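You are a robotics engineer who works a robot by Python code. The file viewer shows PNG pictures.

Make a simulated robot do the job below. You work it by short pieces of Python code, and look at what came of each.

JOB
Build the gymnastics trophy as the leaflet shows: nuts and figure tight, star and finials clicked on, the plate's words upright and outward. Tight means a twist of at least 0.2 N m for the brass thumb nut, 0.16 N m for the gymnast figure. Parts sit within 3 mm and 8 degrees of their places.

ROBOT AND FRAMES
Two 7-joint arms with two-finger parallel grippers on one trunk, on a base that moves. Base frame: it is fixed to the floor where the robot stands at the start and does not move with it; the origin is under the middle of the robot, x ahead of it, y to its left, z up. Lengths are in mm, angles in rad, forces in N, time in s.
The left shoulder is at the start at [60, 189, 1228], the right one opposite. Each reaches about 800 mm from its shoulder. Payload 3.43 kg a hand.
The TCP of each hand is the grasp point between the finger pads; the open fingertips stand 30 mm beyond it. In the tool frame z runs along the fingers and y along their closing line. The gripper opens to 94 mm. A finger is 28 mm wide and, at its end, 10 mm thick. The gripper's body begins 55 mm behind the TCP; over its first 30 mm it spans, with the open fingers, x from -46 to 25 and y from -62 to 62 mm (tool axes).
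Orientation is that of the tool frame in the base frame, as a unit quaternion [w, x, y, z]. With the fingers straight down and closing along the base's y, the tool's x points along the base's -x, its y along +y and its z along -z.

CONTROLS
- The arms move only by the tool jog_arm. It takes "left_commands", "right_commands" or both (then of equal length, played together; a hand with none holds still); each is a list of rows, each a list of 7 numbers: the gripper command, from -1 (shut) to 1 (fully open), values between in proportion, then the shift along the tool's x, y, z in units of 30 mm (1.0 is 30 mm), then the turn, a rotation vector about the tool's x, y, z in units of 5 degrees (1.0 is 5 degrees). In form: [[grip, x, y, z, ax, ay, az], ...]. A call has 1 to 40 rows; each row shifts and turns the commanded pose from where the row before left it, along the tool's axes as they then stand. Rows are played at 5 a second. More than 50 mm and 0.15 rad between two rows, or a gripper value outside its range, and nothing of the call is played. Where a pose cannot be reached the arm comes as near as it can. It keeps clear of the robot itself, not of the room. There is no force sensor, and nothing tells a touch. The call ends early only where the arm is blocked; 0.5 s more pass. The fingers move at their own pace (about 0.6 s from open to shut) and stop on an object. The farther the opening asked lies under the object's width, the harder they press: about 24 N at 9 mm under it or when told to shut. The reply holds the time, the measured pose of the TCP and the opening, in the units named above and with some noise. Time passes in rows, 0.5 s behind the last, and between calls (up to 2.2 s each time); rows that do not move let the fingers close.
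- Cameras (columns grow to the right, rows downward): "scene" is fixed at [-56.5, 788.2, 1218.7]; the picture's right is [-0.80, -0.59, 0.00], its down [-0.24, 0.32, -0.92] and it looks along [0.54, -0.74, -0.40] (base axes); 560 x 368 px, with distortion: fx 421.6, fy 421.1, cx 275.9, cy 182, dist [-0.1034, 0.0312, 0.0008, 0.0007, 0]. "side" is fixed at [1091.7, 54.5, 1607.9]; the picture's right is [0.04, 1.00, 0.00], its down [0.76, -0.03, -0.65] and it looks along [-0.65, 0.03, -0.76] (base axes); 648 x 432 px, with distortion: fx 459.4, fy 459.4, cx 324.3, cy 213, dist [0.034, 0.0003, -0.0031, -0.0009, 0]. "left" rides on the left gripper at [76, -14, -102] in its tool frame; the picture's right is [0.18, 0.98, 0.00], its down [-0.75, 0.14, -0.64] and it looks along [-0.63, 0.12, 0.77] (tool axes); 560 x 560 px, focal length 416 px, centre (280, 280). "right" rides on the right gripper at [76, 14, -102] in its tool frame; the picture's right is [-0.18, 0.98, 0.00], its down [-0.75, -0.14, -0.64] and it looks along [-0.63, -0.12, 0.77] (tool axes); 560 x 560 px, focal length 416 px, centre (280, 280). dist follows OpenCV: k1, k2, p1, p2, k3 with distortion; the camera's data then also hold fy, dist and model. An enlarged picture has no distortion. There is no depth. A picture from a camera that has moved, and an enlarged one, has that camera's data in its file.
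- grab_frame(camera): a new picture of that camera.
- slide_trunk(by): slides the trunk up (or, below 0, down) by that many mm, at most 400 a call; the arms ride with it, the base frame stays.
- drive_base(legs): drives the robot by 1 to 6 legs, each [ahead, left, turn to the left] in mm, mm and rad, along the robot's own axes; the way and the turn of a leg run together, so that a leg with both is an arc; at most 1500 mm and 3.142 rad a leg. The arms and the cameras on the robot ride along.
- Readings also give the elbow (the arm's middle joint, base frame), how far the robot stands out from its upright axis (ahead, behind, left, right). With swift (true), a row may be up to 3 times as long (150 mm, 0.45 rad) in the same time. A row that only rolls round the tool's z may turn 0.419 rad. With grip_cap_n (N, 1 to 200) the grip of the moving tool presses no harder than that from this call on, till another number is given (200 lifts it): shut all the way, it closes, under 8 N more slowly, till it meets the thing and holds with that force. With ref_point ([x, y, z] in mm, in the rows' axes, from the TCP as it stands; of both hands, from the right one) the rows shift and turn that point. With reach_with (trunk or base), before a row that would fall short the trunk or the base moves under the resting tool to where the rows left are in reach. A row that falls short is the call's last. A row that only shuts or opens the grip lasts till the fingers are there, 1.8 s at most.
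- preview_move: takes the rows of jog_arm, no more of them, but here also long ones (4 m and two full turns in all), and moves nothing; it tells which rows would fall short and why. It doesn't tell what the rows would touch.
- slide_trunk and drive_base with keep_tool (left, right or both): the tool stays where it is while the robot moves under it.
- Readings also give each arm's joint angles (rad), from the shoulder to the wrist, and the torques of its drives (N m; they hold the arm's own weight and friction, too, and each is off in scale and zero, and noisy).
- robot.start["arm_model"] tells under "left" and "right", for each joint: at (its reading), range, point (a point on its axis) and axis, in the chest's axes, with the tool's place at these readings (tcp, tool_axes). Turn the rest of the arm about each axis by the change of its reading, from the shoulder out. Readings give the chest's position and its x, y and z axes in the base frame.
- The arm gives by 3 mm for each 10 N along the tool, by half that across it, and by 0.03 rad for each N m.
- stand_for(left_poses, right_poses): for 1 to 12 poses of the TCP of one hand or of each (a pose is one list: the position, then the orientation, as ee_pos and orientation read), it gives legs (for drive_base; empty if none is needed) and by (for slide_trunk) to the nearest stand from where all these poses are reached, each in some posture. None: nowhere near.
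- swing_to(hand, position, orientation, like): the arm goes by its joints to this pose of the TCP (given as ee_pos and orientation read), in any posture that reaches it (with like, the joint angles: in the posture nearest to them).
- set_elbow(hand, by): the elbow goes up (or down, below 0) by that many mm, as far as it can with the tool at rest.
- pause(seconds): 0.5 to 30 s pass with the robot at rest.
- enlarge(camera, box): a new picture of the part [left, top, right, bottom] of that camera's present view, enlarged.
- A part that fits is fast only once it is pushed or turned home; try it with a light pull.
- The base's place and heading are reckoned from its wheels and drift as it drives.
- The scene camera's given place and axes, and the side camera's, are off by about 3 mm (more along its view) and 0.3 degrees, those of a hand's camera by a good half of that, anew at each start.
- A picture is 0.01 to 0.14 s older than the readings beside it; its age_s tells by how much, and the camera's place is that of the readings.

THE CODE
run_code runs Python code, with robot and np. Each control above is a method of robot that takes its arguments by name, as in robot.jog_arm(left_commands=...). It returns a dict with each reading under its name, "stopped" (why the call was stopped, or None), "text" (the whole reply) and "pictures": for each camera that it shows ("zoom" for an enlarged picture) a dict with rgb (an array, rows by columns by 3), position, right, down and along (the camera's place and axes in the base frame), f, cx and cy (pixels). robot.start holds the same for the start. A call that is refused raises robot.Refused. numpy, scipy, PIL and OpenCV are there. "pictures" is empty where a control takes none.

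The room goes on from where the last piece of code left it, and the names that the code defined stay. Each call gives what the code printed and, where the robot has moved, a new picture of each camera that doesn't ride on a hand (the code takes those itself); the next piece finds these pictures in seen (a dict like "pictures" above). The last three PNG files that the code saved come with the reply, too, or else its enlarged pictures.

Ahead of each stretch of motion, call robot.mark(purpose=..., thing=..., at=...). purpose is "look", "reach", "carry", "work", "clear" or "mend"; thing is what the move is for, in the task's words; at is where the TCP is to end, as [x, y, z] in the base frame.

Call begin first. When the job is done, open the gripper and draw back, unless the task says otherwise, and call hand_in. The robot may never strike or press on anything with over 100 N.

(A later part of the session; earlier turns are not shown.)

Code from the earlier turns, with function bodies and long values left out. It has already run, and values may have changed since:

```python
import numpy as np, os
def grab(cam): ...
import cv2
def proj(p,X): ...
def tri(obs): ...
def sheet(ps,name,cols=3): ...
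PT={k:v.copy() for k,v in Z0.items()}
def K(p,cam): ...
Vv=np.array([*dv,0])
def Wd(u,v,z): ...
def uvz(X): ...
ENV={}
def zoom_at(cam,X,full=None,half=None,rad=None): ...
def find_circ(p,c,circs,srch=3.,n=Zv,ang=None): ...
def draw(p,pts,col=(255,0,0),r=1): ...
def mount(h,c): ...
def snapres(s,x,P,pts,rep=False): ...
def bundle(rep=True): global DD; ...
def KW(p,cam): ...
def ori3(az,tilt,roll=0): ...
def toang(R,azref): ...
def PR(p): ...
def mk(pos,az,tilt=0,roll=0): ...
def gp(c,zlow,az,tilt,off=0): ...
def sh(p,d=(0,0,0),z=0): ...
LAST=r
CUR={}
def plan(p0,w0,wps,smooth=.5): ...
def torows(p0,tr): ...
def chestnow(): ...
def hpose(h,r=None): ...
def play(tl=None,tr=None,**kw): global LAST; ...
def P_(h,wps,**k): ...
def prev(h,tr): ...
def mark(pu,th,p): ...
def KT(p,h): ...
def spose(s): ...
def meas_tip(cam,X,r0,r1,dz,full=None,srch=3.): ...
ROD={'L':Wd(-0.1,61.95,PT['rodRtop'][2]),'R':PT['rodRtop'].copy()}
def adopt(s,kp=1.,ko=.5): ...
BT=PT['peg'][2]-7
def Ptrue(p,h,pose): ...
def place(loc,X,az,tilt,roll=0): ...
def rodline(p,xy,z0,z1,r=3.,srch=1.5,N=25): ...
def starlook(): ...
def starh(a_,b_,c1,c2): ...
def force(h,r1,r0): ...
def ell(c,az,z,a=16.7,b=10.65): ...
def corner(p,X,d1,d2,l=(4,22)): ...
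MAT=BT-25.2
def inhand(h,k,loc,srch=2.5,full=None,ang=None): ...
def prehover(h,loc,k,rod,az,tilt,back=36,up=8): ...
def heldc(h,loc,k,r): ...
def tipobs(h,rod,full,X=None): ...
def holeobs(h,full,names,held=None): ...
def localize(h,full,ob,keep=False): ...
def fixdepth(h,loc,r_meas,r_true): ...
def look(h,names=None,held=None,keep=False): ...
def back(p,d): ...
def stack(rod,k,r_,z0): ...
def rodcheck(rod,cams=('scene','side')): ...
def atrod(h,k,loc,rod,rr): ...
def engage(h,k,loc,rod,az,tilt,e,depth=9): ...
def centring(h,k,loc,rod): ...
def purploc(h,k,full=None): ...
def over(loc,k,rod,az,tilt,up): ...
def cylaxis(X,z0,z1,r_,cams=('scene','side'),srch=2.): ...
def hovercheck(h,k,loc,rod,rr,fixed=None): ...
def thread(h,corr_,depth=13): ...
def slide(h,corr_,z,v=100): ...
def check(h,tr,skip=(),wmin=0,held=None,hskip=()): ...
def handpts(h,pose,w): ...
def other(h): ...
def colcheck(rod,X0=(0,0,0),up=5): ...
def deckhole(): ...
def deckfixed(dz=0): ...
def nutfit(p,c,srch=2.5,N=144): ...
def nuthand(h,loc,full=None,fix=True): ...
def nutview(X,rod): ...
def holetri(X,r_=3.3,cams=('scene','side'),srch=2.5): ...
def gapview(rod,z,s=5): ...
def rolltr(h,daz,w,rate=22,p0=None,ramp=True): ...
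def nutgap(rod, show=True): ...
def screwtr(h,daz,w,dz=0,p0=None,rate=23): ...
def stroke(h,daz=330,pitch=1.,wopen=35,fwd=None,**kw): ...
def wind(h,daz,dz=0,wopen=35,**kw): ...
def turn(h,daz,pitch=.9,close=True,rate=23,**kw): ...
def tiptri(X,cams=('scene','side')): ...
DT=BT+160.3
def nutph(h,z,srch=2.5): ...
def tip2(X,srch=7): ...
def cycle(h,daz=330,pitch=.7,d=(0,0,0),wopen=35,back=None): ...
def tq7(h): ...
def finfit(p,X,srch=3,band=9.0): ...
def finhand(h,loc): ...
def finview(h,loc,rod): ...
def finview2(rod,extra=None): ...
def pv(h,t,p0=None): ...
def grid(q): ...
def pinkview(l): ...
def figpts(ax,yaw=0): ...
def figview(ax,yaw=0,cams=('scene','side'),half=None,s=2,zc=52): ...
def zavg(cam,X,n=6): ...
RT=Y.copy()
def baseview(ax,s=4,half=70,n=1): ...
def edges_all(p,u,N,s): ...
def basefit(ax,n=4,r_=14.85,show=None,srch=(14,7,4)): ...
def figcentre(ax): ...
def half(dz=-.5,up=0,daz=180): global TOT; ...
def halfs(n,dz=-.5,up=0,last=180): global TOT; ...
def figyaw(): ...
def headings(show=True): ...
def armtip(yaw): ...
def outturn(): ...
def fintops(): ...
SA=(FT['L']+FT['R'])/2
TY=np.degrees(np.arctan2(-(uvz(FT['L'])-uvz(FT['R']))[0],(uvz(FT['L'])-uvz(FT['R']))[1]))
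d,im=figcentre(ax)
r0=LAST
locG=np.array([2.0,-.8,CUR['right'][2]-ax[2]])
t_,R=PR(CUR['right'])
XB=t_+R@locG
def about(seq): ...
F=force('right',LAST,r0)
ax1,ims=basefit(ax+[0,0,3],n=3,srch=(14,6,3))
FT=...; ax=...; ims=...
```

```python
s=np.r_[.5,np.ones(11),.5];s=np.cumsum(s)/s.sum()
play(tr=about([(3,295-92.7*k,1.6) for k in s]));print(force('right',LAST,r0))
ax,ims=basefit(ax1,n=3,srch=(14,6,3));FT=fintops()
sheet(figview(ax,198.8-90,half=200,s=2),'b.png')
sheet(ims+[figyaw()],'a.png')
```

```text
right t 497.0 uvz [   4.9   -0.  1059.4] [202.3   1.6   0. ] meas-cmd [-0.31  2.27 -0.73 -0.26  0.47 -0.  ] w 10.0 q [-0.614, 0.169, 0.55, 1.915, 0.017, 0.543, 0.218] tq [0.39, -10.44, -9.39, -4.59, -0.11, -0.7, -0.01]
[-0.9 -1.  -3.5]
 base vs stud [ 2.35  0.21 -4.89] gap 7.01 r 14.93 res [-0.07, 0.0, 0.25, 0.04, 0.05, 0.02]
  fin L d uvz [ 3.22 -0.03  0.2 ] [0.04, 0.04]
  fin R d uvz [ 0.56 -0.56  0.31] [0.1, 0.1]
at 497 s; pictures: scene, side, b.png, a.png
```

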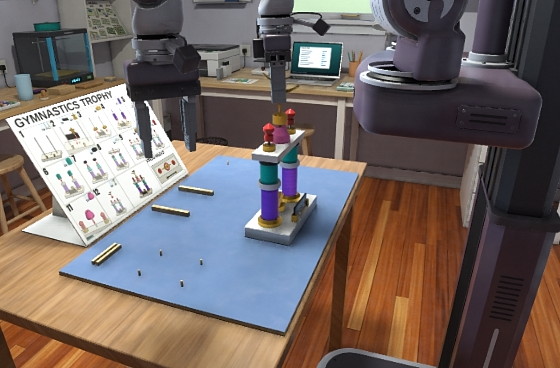

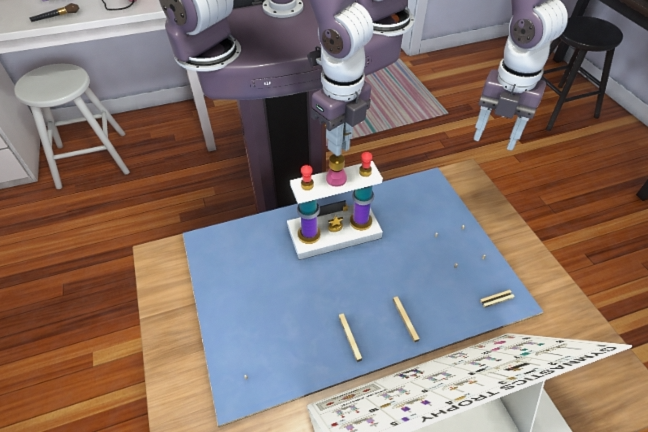

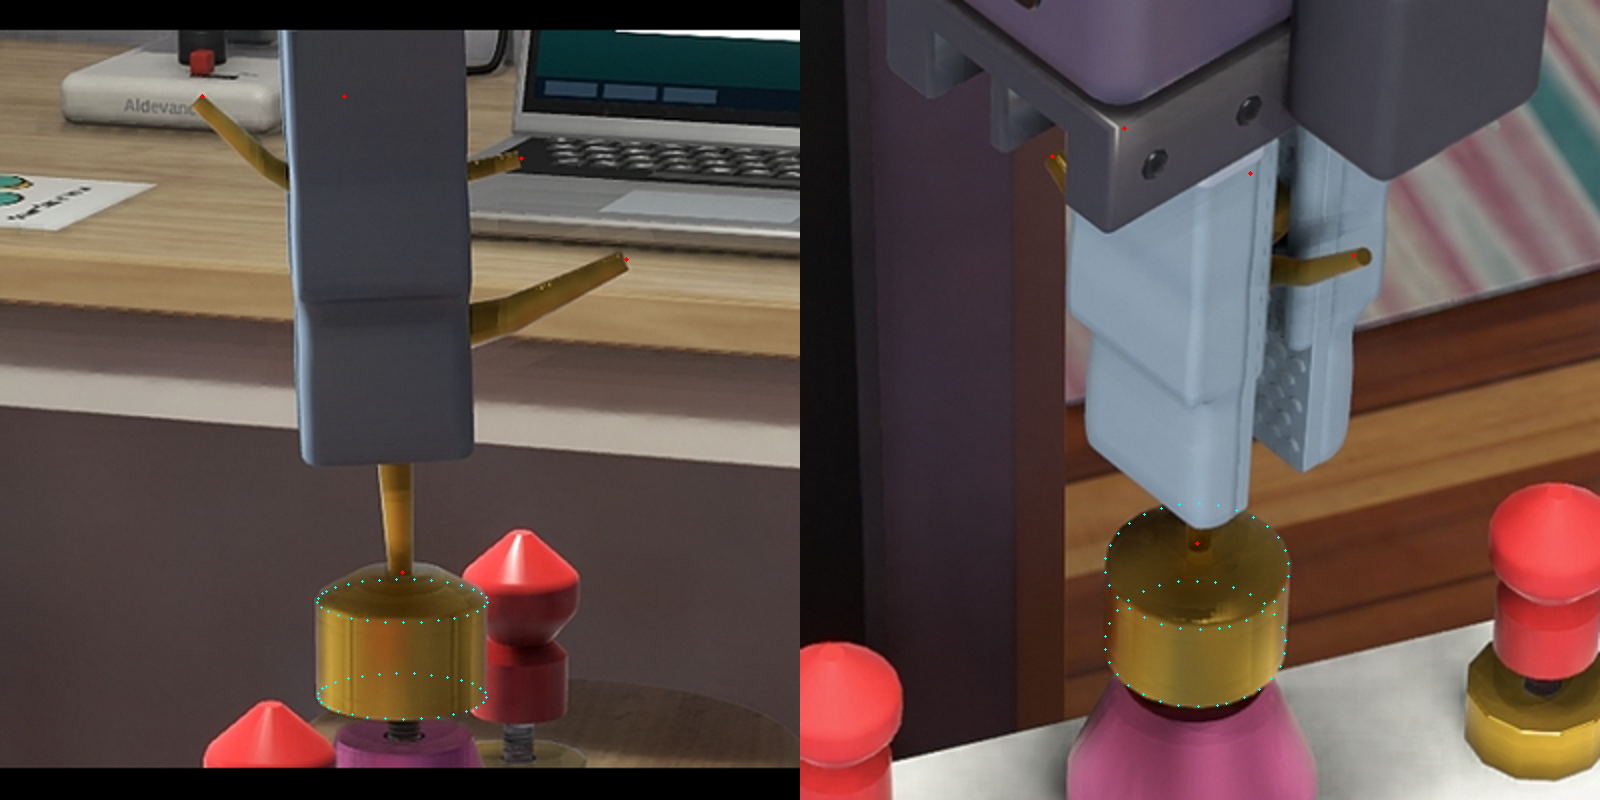

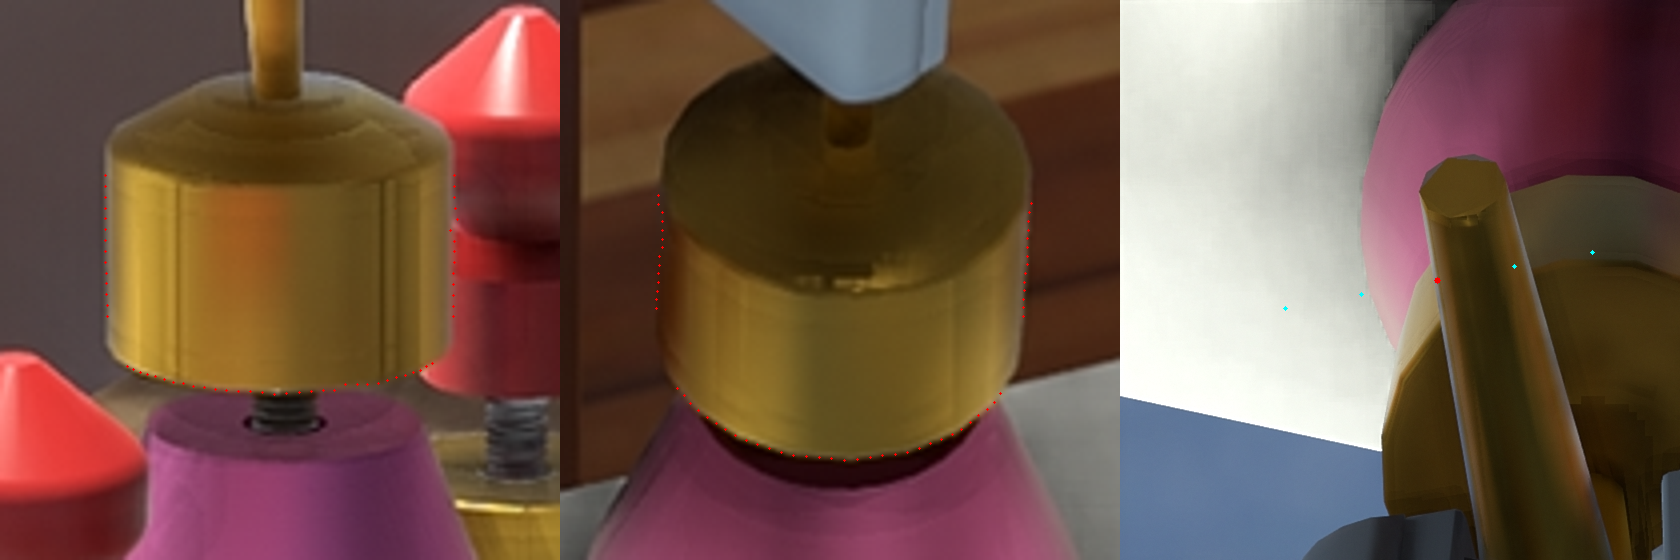

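```python
r0=LAST
mark('mend','gymnast figure',place(locG,XB+[0,0,-1.5],202.3,1.6))
play(tr=about([(1.8,202.0,1.6),(-.3,201.6,1.6),(-1.5,201.5,1.6)]));print(force('right',LAST,r0))
ax,ims=basefit(ax-[0,0,2.8],n=5,srch=(14,6,3))
sheet(ims+[figyaw()],'a.png')
```

```text
right t 497.8 uvz [   4.9   -0.1 1054.9] [201.5   1.6   0. ] meas-cmd [-0.16  1.81  1.17  0.07  0.28 -0.17] w 10.0 q [-0.611, 0.173, 0.555, 1.915, 0.024, 0.531, 0.22] tq [0.47, -9.58, -8.17, -4.35, -0.1, -1.02, 0.04]
[-0.8 -1.   4.8]
 base vs stud [ 1.82  0.24 -7.66] gap 4.24 r 14.96 res [-0.03, -0.02, 0.19, 0.04, 0.05, -0.0]
at 498 s; pictures: scene, side, a.png
```

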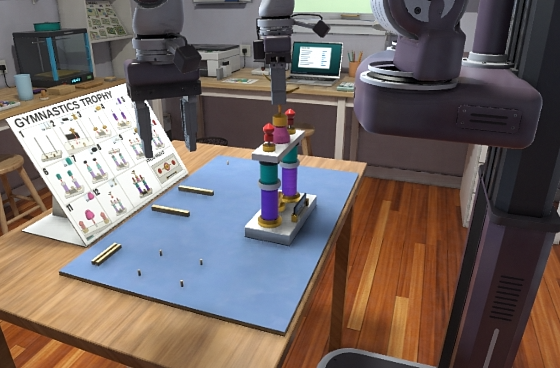

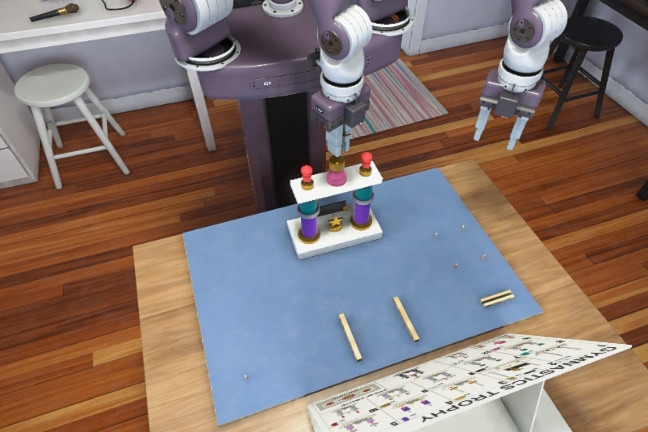

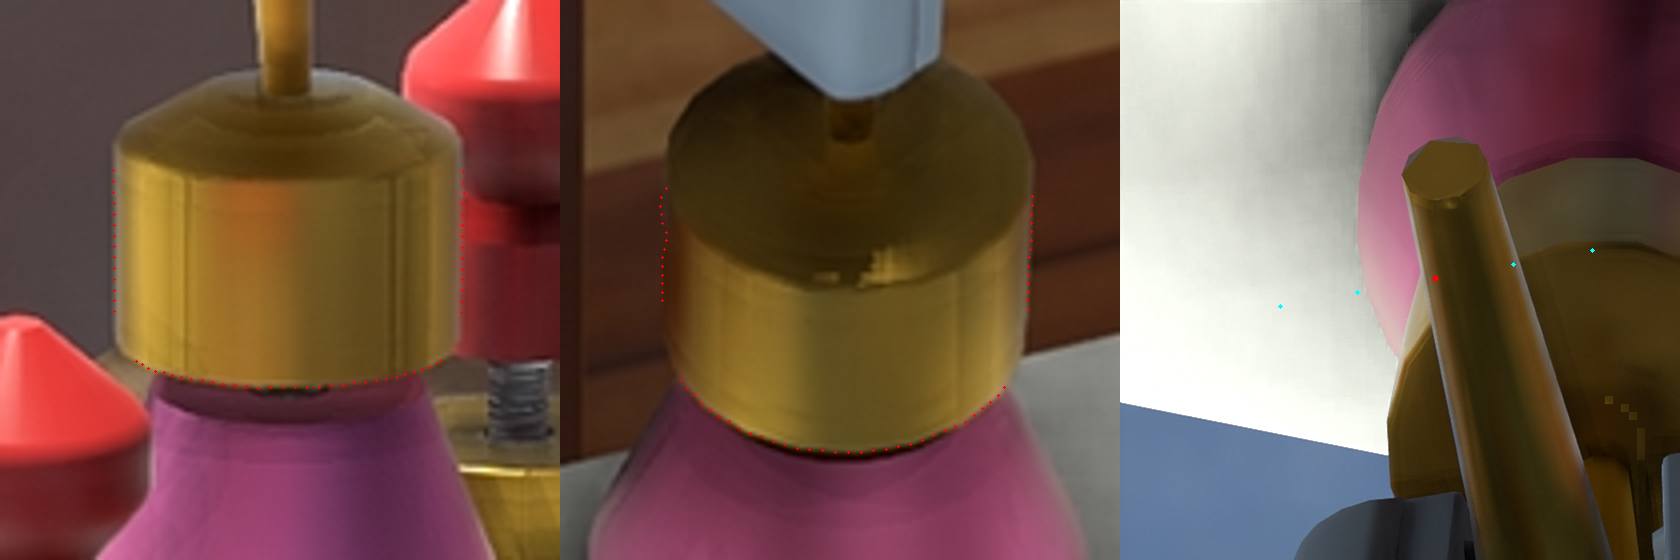

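```python
a=about([(-1.5,196.5,1.6),(-1.5,189,1.6),(-1.5,181.5,1.6)]);p=a[-1][0]
q=mk([XB[0]-.3,XB[1]+.2,1057.2],181.5+7)
a+=[(p,94),(q,94)]+screwtr('right',360-q[3],94,0,p0=q)
t1=pv('right',a);print(t1)
if 'every' in t1:
    mark('work','gymnast figure',q);play(tr=a);TOT=20
    ax,ims=basefit(ax,n=3,srch=(10,5,3));d,im=figcentre(ax)
    sheet(figview(ax,180.5-90,half=200,s=2),'b.png');sheet(ims+[im],'a.png')
```

```text
every row is in reach
right t 501.4 uvz [   1.2   -2.1 1057.2] [360.   0.   0.] meas-cmd [ 2.34  1.88 -1.3   0.14 -0.26 -0.19] w 93.6 q [-0.621, 0.147, 0.565, 1.944, -0.007, 0.489, -2.512] tq [0.06, -9.73, -8.18, -3.39, 0.1, -0.05, 0.03]
 base vs stud [ 1.83  0.22 -7.75] gap 4.15 r 14.91 res [-0.04, 0.03, 0.23, 0.06, 0.04, 0.04]
  rim in tool [-2.71 -0.83 59.3 ] world off [-2.83  0.01] r 15.04 res 0.04
at 501 s; pictures: scene, side, b.png, a.png
```

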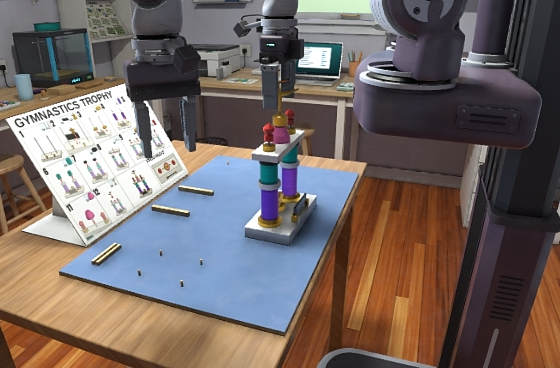

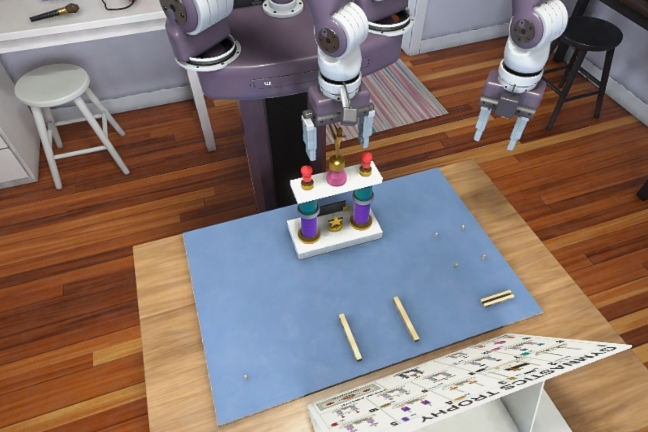

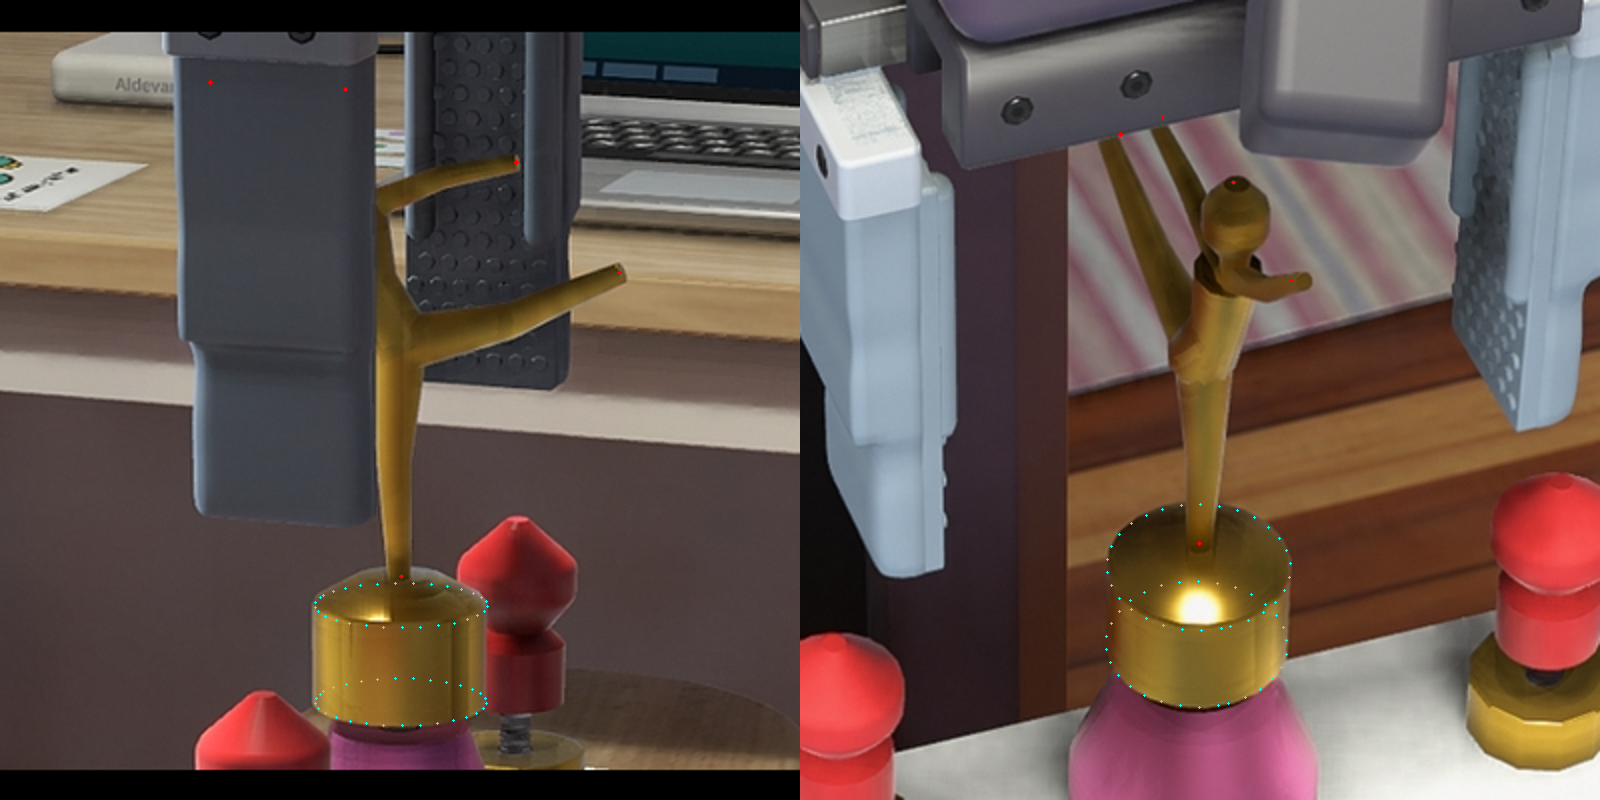

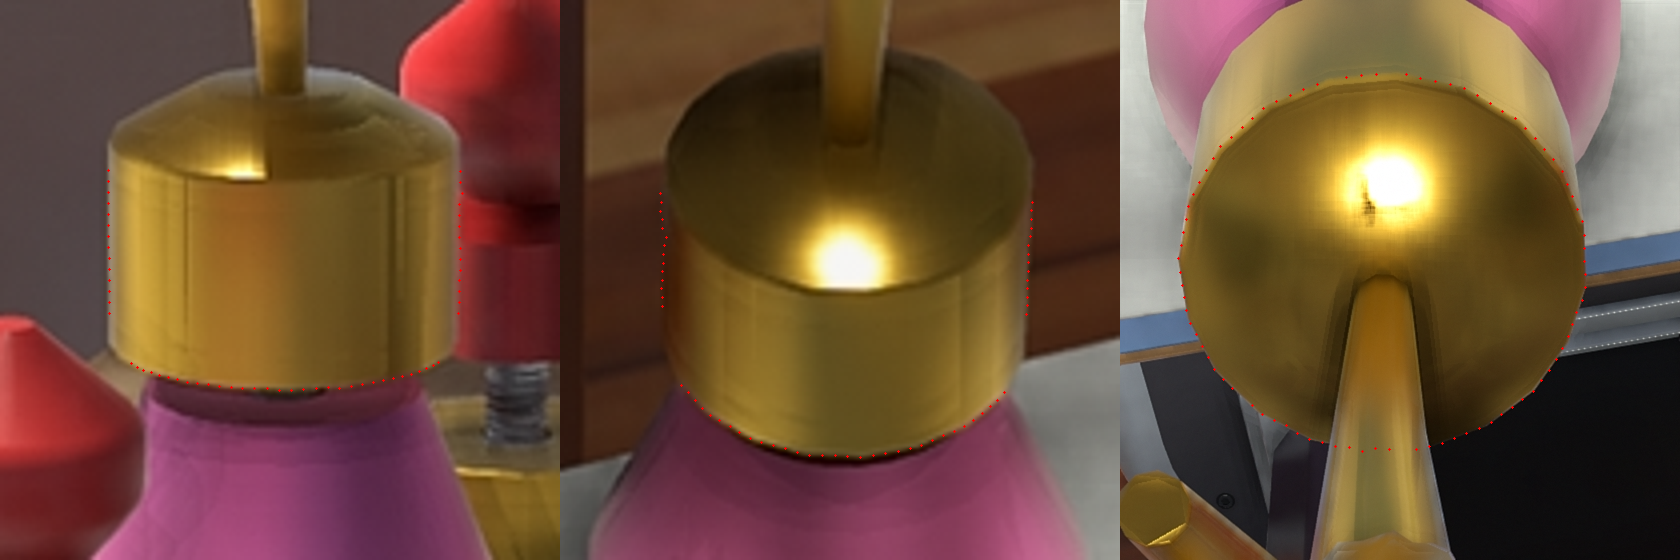

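```python
c=sh(CUR['right'],[-1.65,.2,.3])+[0,0,0,2,0,0]
a=[(c,60),(c,0),(sh(c,z=-.6),0)]+screwtr('right',50-c[3],0,-.9,p0=sh(c,z=-.6))
mark('work','gymnast figure',sh(c,z=-4));r0=LAST
play(tr=a);TOT=330;print(force('right',LAST,r0))
ax,ims=basefit(ax-[0,0,.85],n=3,srch=(14,6,3));d,im=figcentre(ax)
sheet(ims+[im],'a.png')
```

```text
right t 506.0 uvz [  -0.4   -1.4 1056. ] [50.  0.  0.] meas-cmd [ 0.41  3.8  -0.9  -0.21 -0.16 -0.03] w 13.2 q [-0.625, 0.138, 0.572, 1.951, 0.0, 0.482, 2.902] tq [0.16, -9.2, -7.66, -2.9, -0.2, -0.28, 0.04]
[-2.1  0.6  3.1]
 base vs stud [ 1.83  0.28 -8.64] gap 3.26 r 14.91 res [-0.05, 0.0, 0.23, 0.07, 0.05, 0.03]
  rim in tool [-0.25  0.94 58.99] world off [ 0.77 -0.6 ] r 14.92 res 0.03
at 506 s; pictures: scene, side, a.png
```

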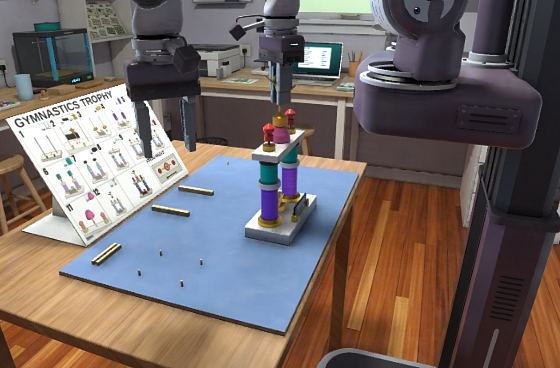

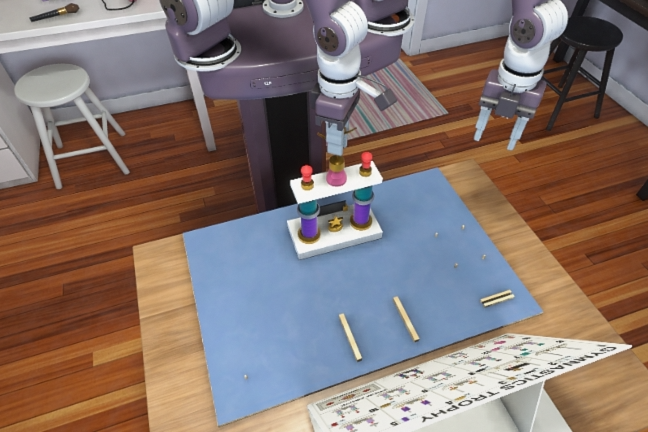

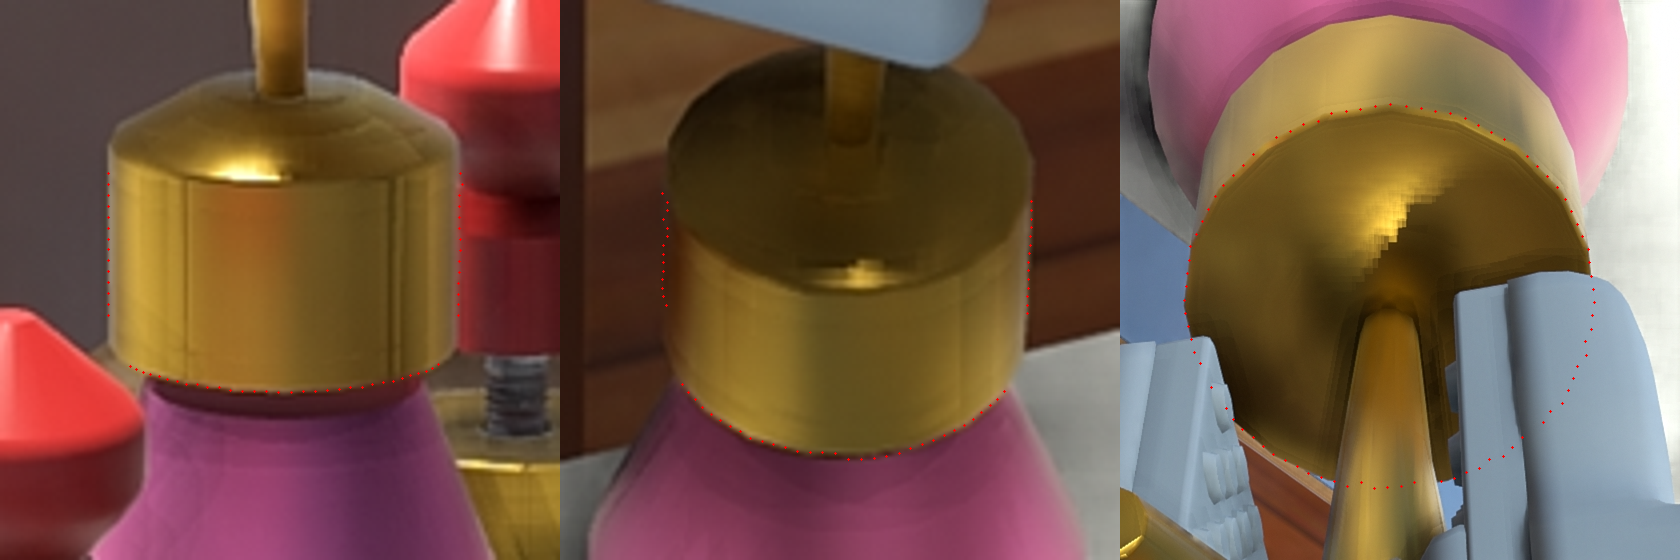

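```python
for i in range(3):
    ok=halfs(2,up=.5 if i==0 else 0);ax,ims=basefit(ax-[0,0,1],n=3,srch=(10,5,3))
    if not(ok and 11.5<LAST['right_width']<14.5 and np.linalg.norm((ax-SA)[:2])<1.5 and abs(tq7('right'))<.1): print('halt');break
print(TOT);d,im=figcentre(ax)
sheet(ims+[im],'a.png')
```

```text
right t 517.0 uvz [  -0.4   -1.4 1055.5] [50.  0.  0.] meas-cmd [-0.7   2.61  0.6  -0.11 -0.16 -0.03] w 13.2 q [-0.627, 0.14, 0.578, 1.948, -0.002, 0.478, 2.906] tq [-0.62, -8.47, -8.12, -3.6, 0.02, -0.18, 0.0]
 base vs stud [ 1.77  0.41 -9.6 ] gap 2.30 r 14.91 res [-0.04, -0.03, 0.25, 0.03, 0.05, -0.25]
right t 528.9 uvz [  -0.4   -1.4 1054.5] [50.  0.  0.] meas-cmd [ 0.41  3.4  -1.9  -0.21 -0.06 -0.1 ] w 13.2 q [-0.627, 0.145, 0.578, 1.944, -0.002, 0.475, 2.906] tq [0.19, -8.46, -7.61, -3.08, -0.06, 0.01, 0.05]
 base vs stud [  1.81   0.44 -10.48] gap 1.42 r 14.98 res [-0.04, 0.01, 0.19, 0.06, 0.06, 0.04]
right t 540.2 uvz [  -0.4   -1.4 1053.5] [50.  0.  0.] meas-cmd [ 0.    3.   -1.9  -0.11 -0.1   0.06] w 13.2 q [-0.625, 0.147, 0.579, 1.946, 0.002, 0.469, 2.899] tq [0.32, -9.17, -7.13, -2.17, 0.02, 0.15, -0.05]
 base vs stud [  1.82   0.52 -11.51] gap 0.39 r 14.98 res [-0.04, 0.01, 0.21, 0.05, 0.04, 0.11]
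1410
  rim in tool [-1.69  0.72 59.36] world off [-0.01 -1.83] r 15.08 res 0.03
at 540 s; pictures: scene, side, a.png
```

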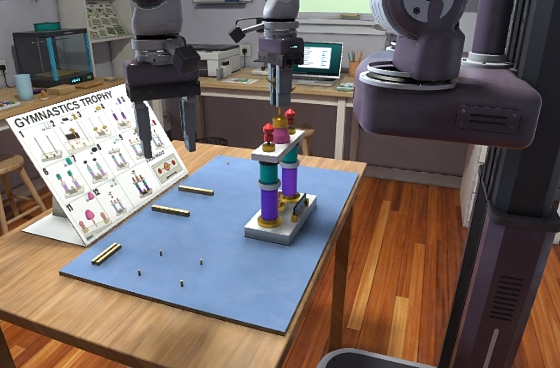

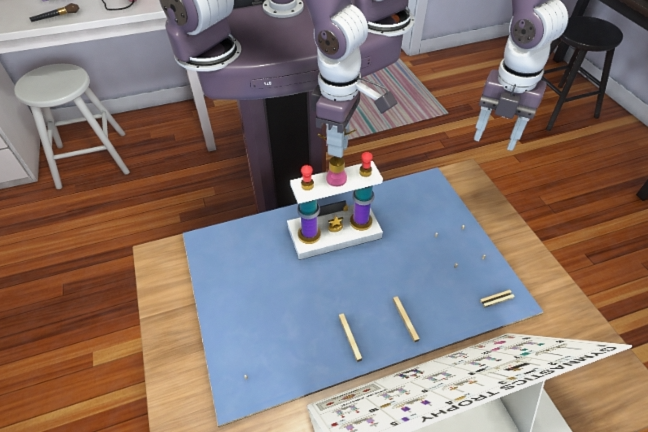

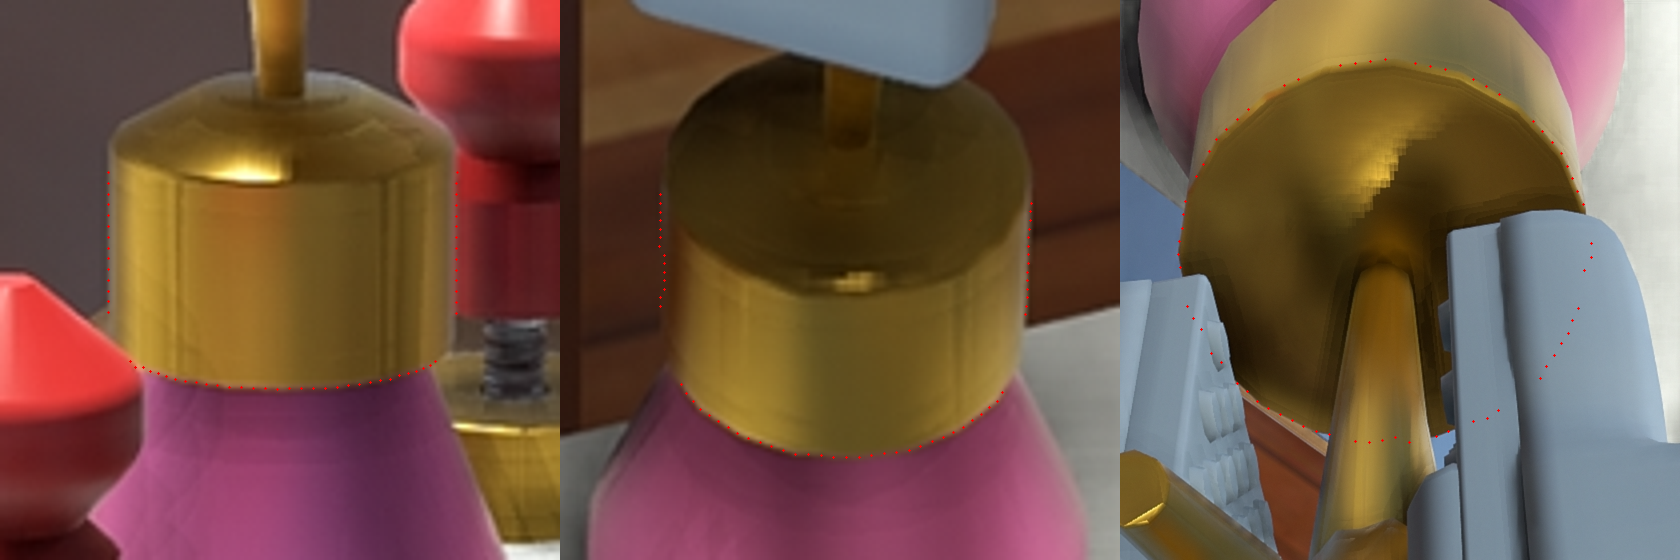

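```python
c=CUR['right'].copy();b=rolltr('right',180,94,23,c);b=[(sh(q,np.array([.3,-.7,1.])*(q[3]-c[3])/180),w) for q,w in b];p=b[-1][0]
a=[(c,94)]+b+[(p,0)]+screwtr('right',90-p[3],0,-.6,p0=p)
mark('work','gymnast figure',a[-1][0]);play(tr=a)
while tq7('right')<.26 and CUR['right'][3]>76:
    turn('right',5 if tq7('right')<.2 else 3,pitch=1.,close=False)
ax,ims=basefit(ax-[0,0,.35],n=3,srch=(10,5,3))
sheet([armtip(0),figyaw(),grab('right')],'a.png')
```

```text
right t 546.0 uvz [  -0.3   -2.2 1053.9] [90.  0.  0.] meas-cmd [ 0.19  2.1  -2.   -0.12 -0.2   0.28] w 12.8 q [-0.623, 0.145, 0.581, 1.944, 0.0, 0.476, 2.203] tq [-0.75, -9.8, -7.58, -2.41, 0.34, 0.21, 0.18]
right t 546.6 uvz [  -0.3   -2.2 1053.9] [85.  0.  0.] meas-cmd [ 0.29  2.   -1.99  0.39 -0.22  0.27] w 12.8 q [-0.623, 0.143, 0.581, 1.946, -0.002, 0.473, 2.281] tq [0.0, -9.07, -8.2, -2.84, 0.51, 0.3, 0.14]
right t 547.3 uvz [  -0.3   -2.2 1053.9] [80.  0.  0.] meas-cmd [ 0.39  1.9  -2.07  0.43 -0.22  0.42] w 12.9 q [-0.621, 0.145, 0.581, 1.944, 0.005, 0.476, 2.36] tq [-0.7, -9.62, -7.67, -2.14, 0.48, 0.21, 0.31]
 base vs stud [  1.22   0.38 -11.77] gap 0.13 r 14.93 res [-0.04, 0.02, 0.21, 0.06, 0.02, 0.04]
at 547 s; pictures: scene, side, a.png
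```

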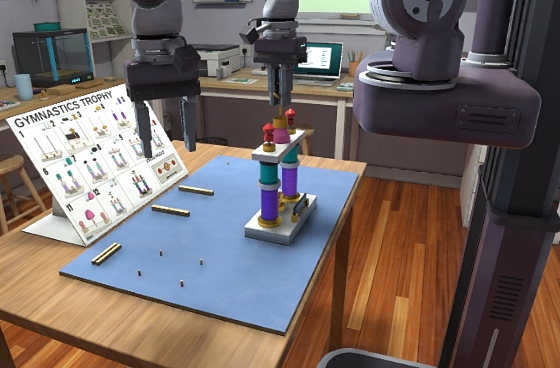

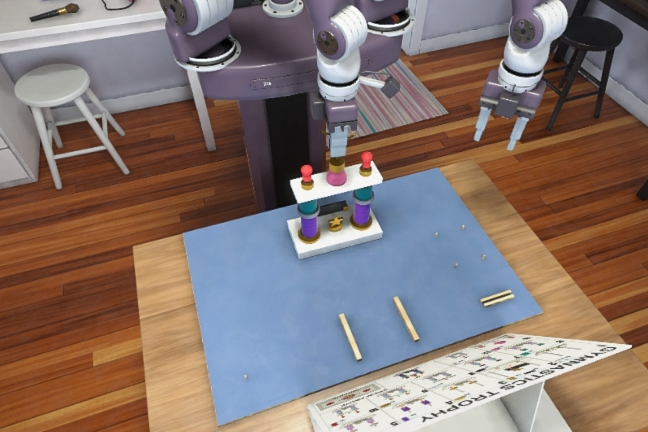

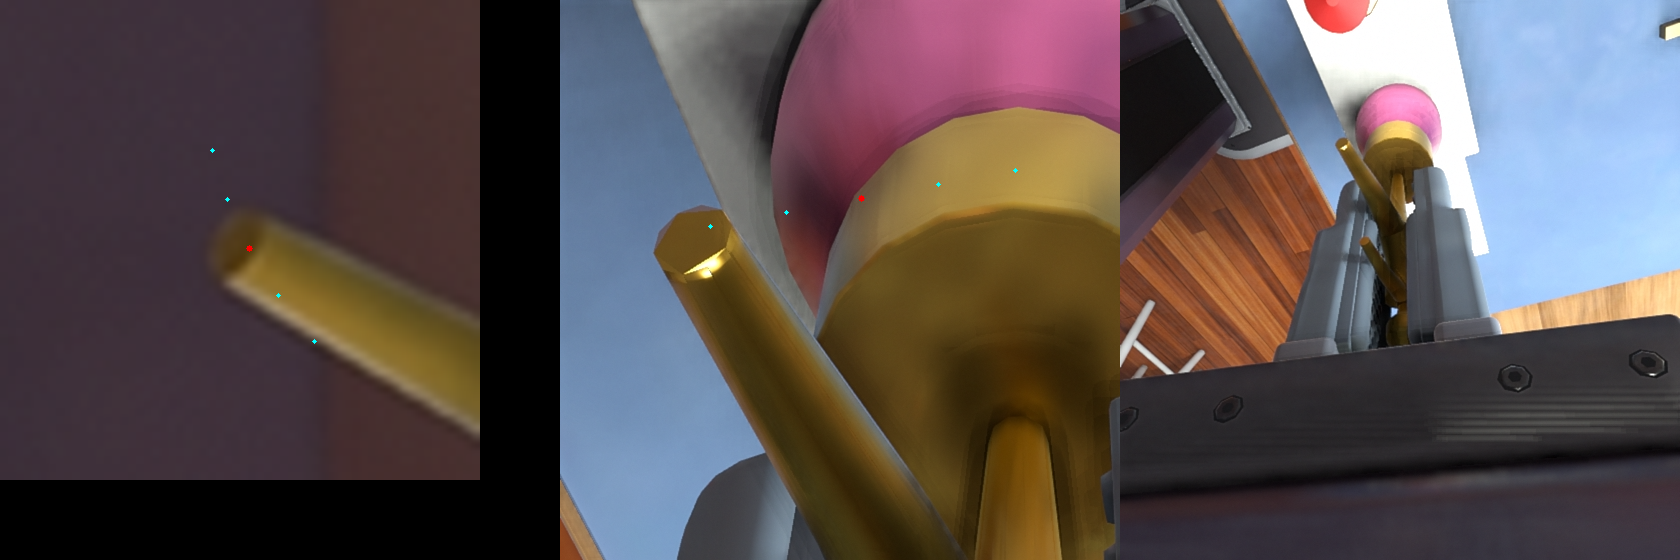

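```python
turn('right',4,pitch=1.,close=False)
print(force('right',LAST,r0))
sheet([armtip(0),figyaw(),grab('right')],'a.png')
```

```text
right t 548.0 uvz [  -0.3   -2.2 1053.9] [76.  0.  0.] meas-cmd [-0.01  1.7  -1.96  0.7  -0.07  0.41] w 13.3 q [-0.621, 0.143, 0.581, 1.946, 0.007, 0.475, 2.424] tq [-0.37, -9.95, -7.91, -2.35, 0.56, 0.07, 0.47]
[ 3.5 -1.2  0.1]
at 548 s; pictures: scene, side, a.png
```

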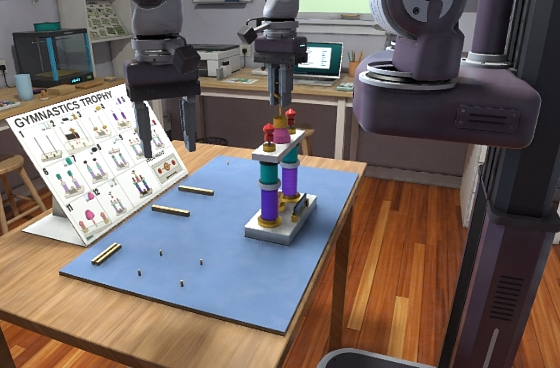

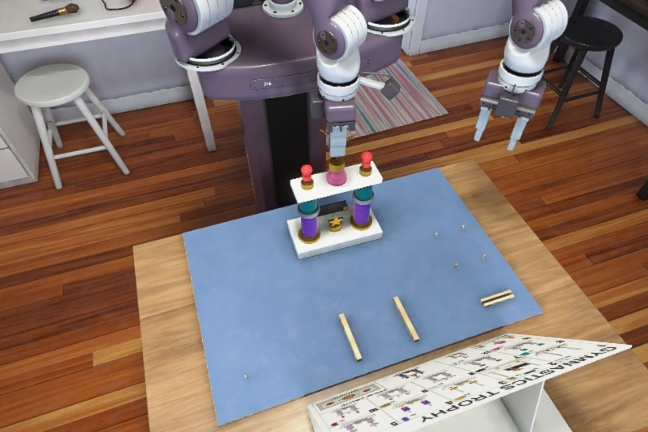

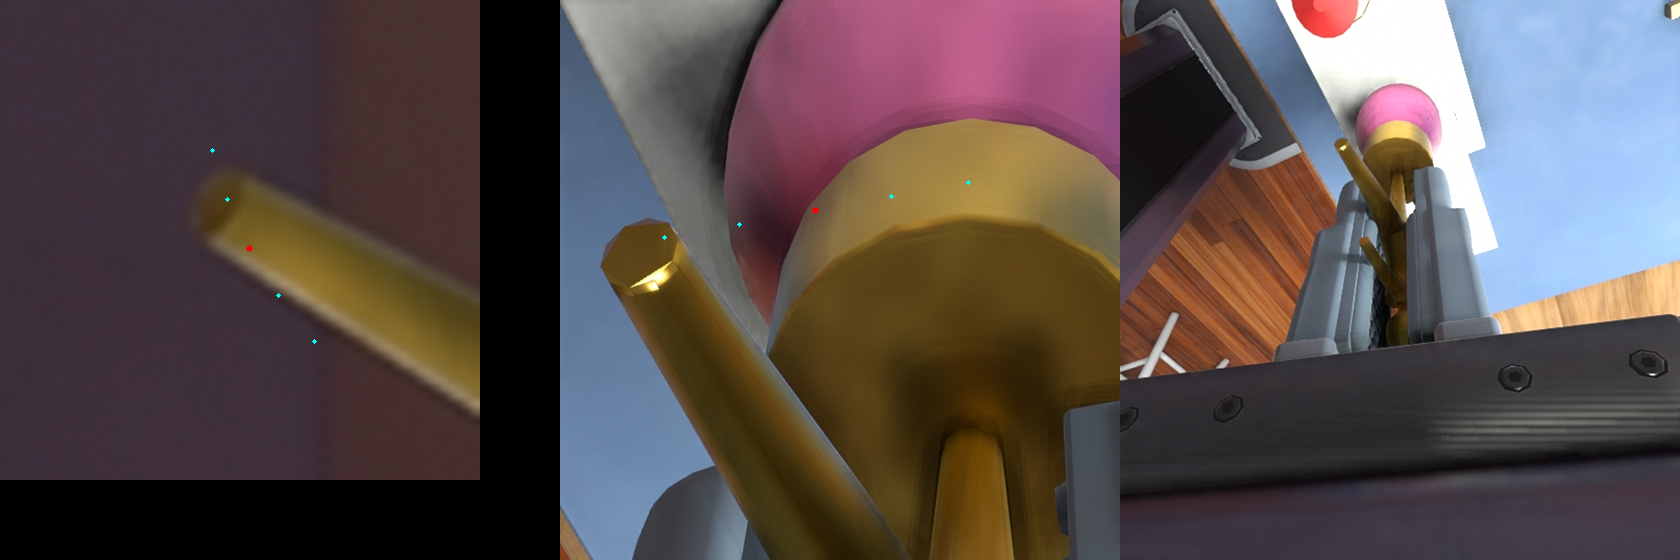

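```python
ENV['fig']=figpts(np.array([*ax[:2],RT[2]]),-3)
c=CUR['right'].copy();rest=mk(Wd(50,-270,1085),76)
tr=[(c,15),(c,22),(c,40),(c,64)]+plan(c,64,[(sh(c,-Vv*70,z=25),110),(rest,180)],smooth=.6)
other('right');ok=check('right',[(p,max(w,40)) for p,w in tr]);t1=pv('right',tr);print(t1)
if ok and 'every' in t1:
    mark('clear','gymnast figure',rest);play(tr=tr)
    FT=fintops();TY=np.degrees(np.arctan2(-(uvz(FT['L'])-uvz(FT['R']))[0],(uvz(FT['L'])-uvz(FT['R']))[1]));print('trophy yaw',TY)
    ax,ims=basefit(ax,n=3,srch=(14,6,3))
    sheet(figview(ax,TY,half=200,s=2),'b.png')
    ims=[]
    for cam in('scene','side'):
        ims.append(cv2.resize(zoom_at(cam,Wd(0,0,920),rad=270)['rgb'],None,fx=1.5,fy=1.5,interpolation=cv2.INTER_CUBIC))
    sheet(ims,'a.png',2)
```

```text
right 16 rows; ik err 0.0 margin 0.33 [ 0.3   0.26  0.23  2.13 -0.    0.52  1.52] {'fig': (12.1, 'fing', 0)}
every row is in reach
right t 552.3 uvz [  50. -270. 1085.] [76.  0.  0.] meas-cmd [ 0.43 -0.4  -1.1  -0.19  0.08  0.08] w 64.4 q [0.295, 0.093, 0.525, 1.95, 0.003, 0.576, 1.524] tq [0.31, -9.31, -8.41, -3.5, 0.02, -0.03, 0.01]
  fin L d uvz [3.49 0.06 0.16] [0.11, 0.11]
  fin R d uvz [ 0.63 -0.1   0.4 ] [0.3, 0.3]
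trophy yaw -1.4139346781601594
code153:15: RuntimeWarning: invalid value encountered in arccos
  b=a0+s*np.arccos(r_/D);z=np.linspace(2.5,15,14);out.append((ax+r_*np.array([np.cos(b),np.sin(b),0])+z[:,None]*Zv,np.tile(Zv,(14,1))))
 base vs stud [  1.74   0.58 -11.98] gap -0.08 r 14.90 res [-0.04, -0.01, 0.18, 0.06, 0.04, -0.09]
at 552 s; pictures: scene, side, b.png, a.png
```

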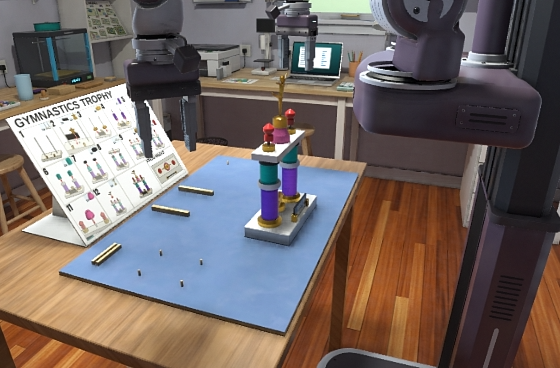

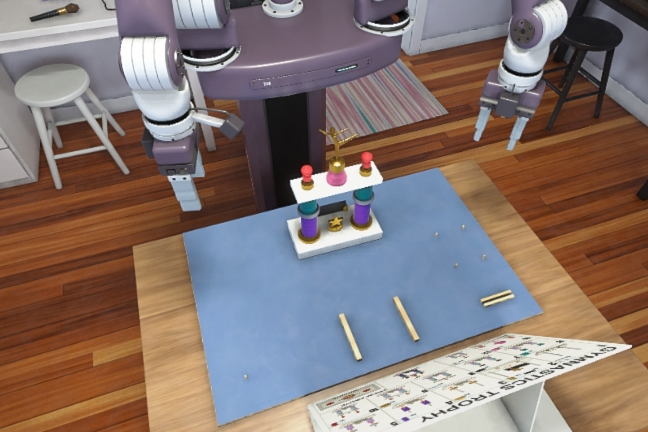

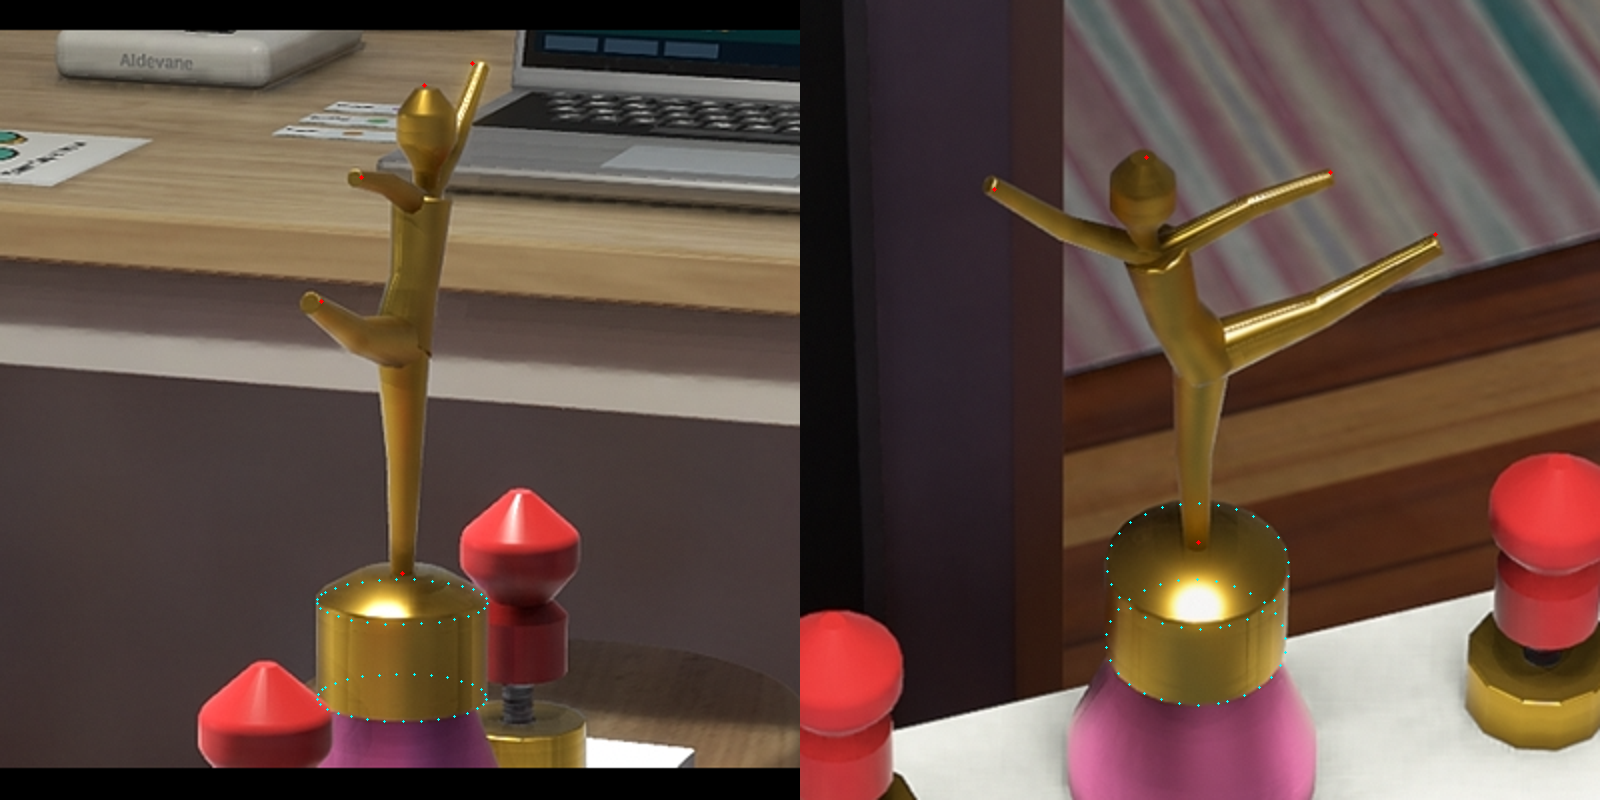

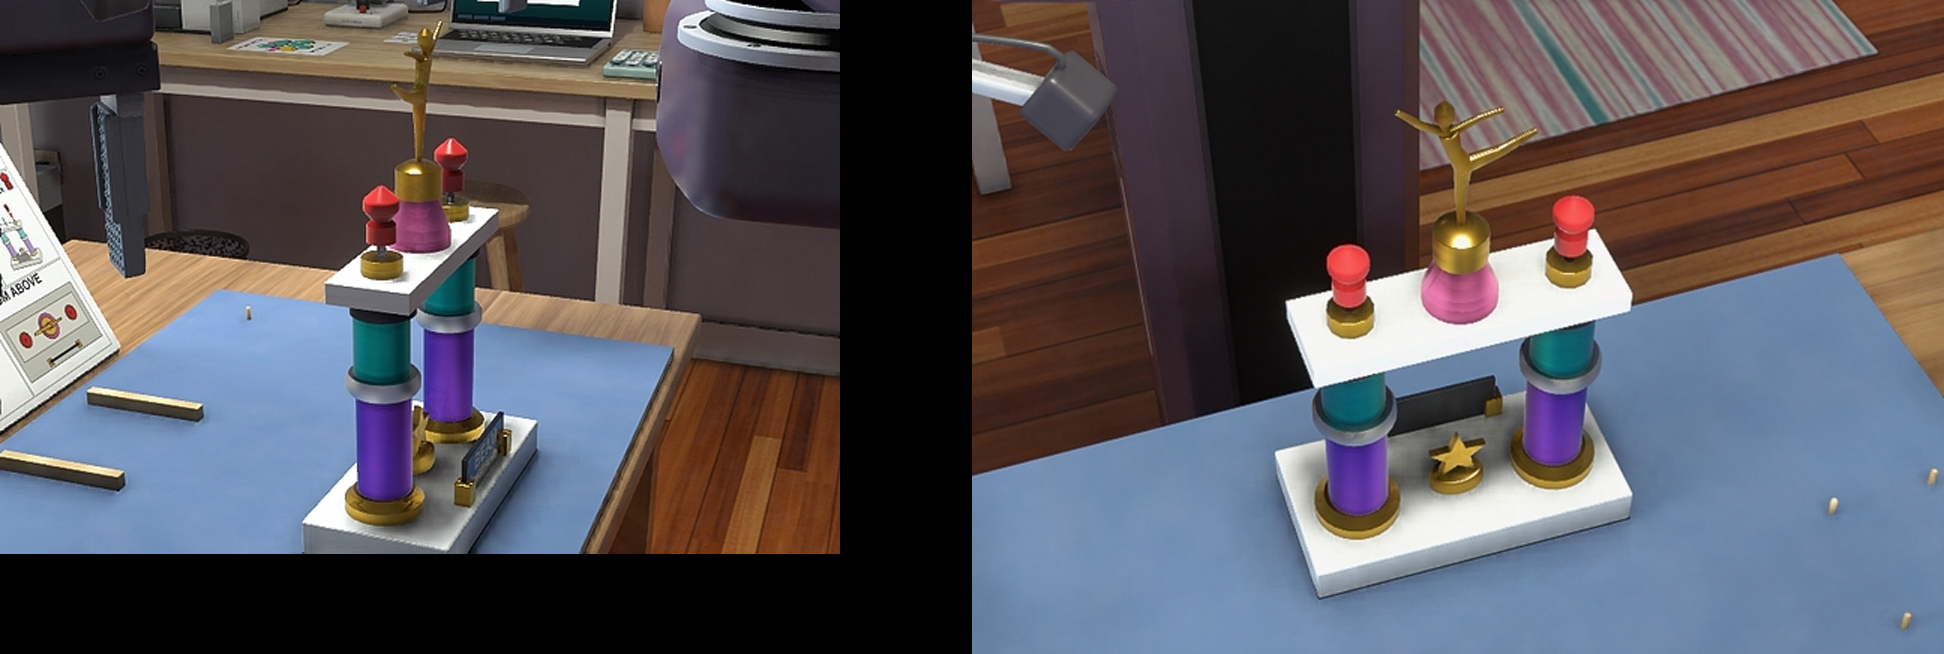

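```python
ims=[]
for cam in('scene','side'):
    for X in(Wd(-22,0,BT+18),Wd(2,0,DT+15)):
        ims.append(cv2.resize(zoom_at(cam,X,rad=75 if X[2]<900 else 105)['rgb'],(900,596),interpolation=cv2.INTER_CUBIC))
sheet(ims,'a.png',2)
print(LAST['left_width'],LAST['right_width'])
```

```text
52.7 64.4
at 552 s; pictures: a.png
```

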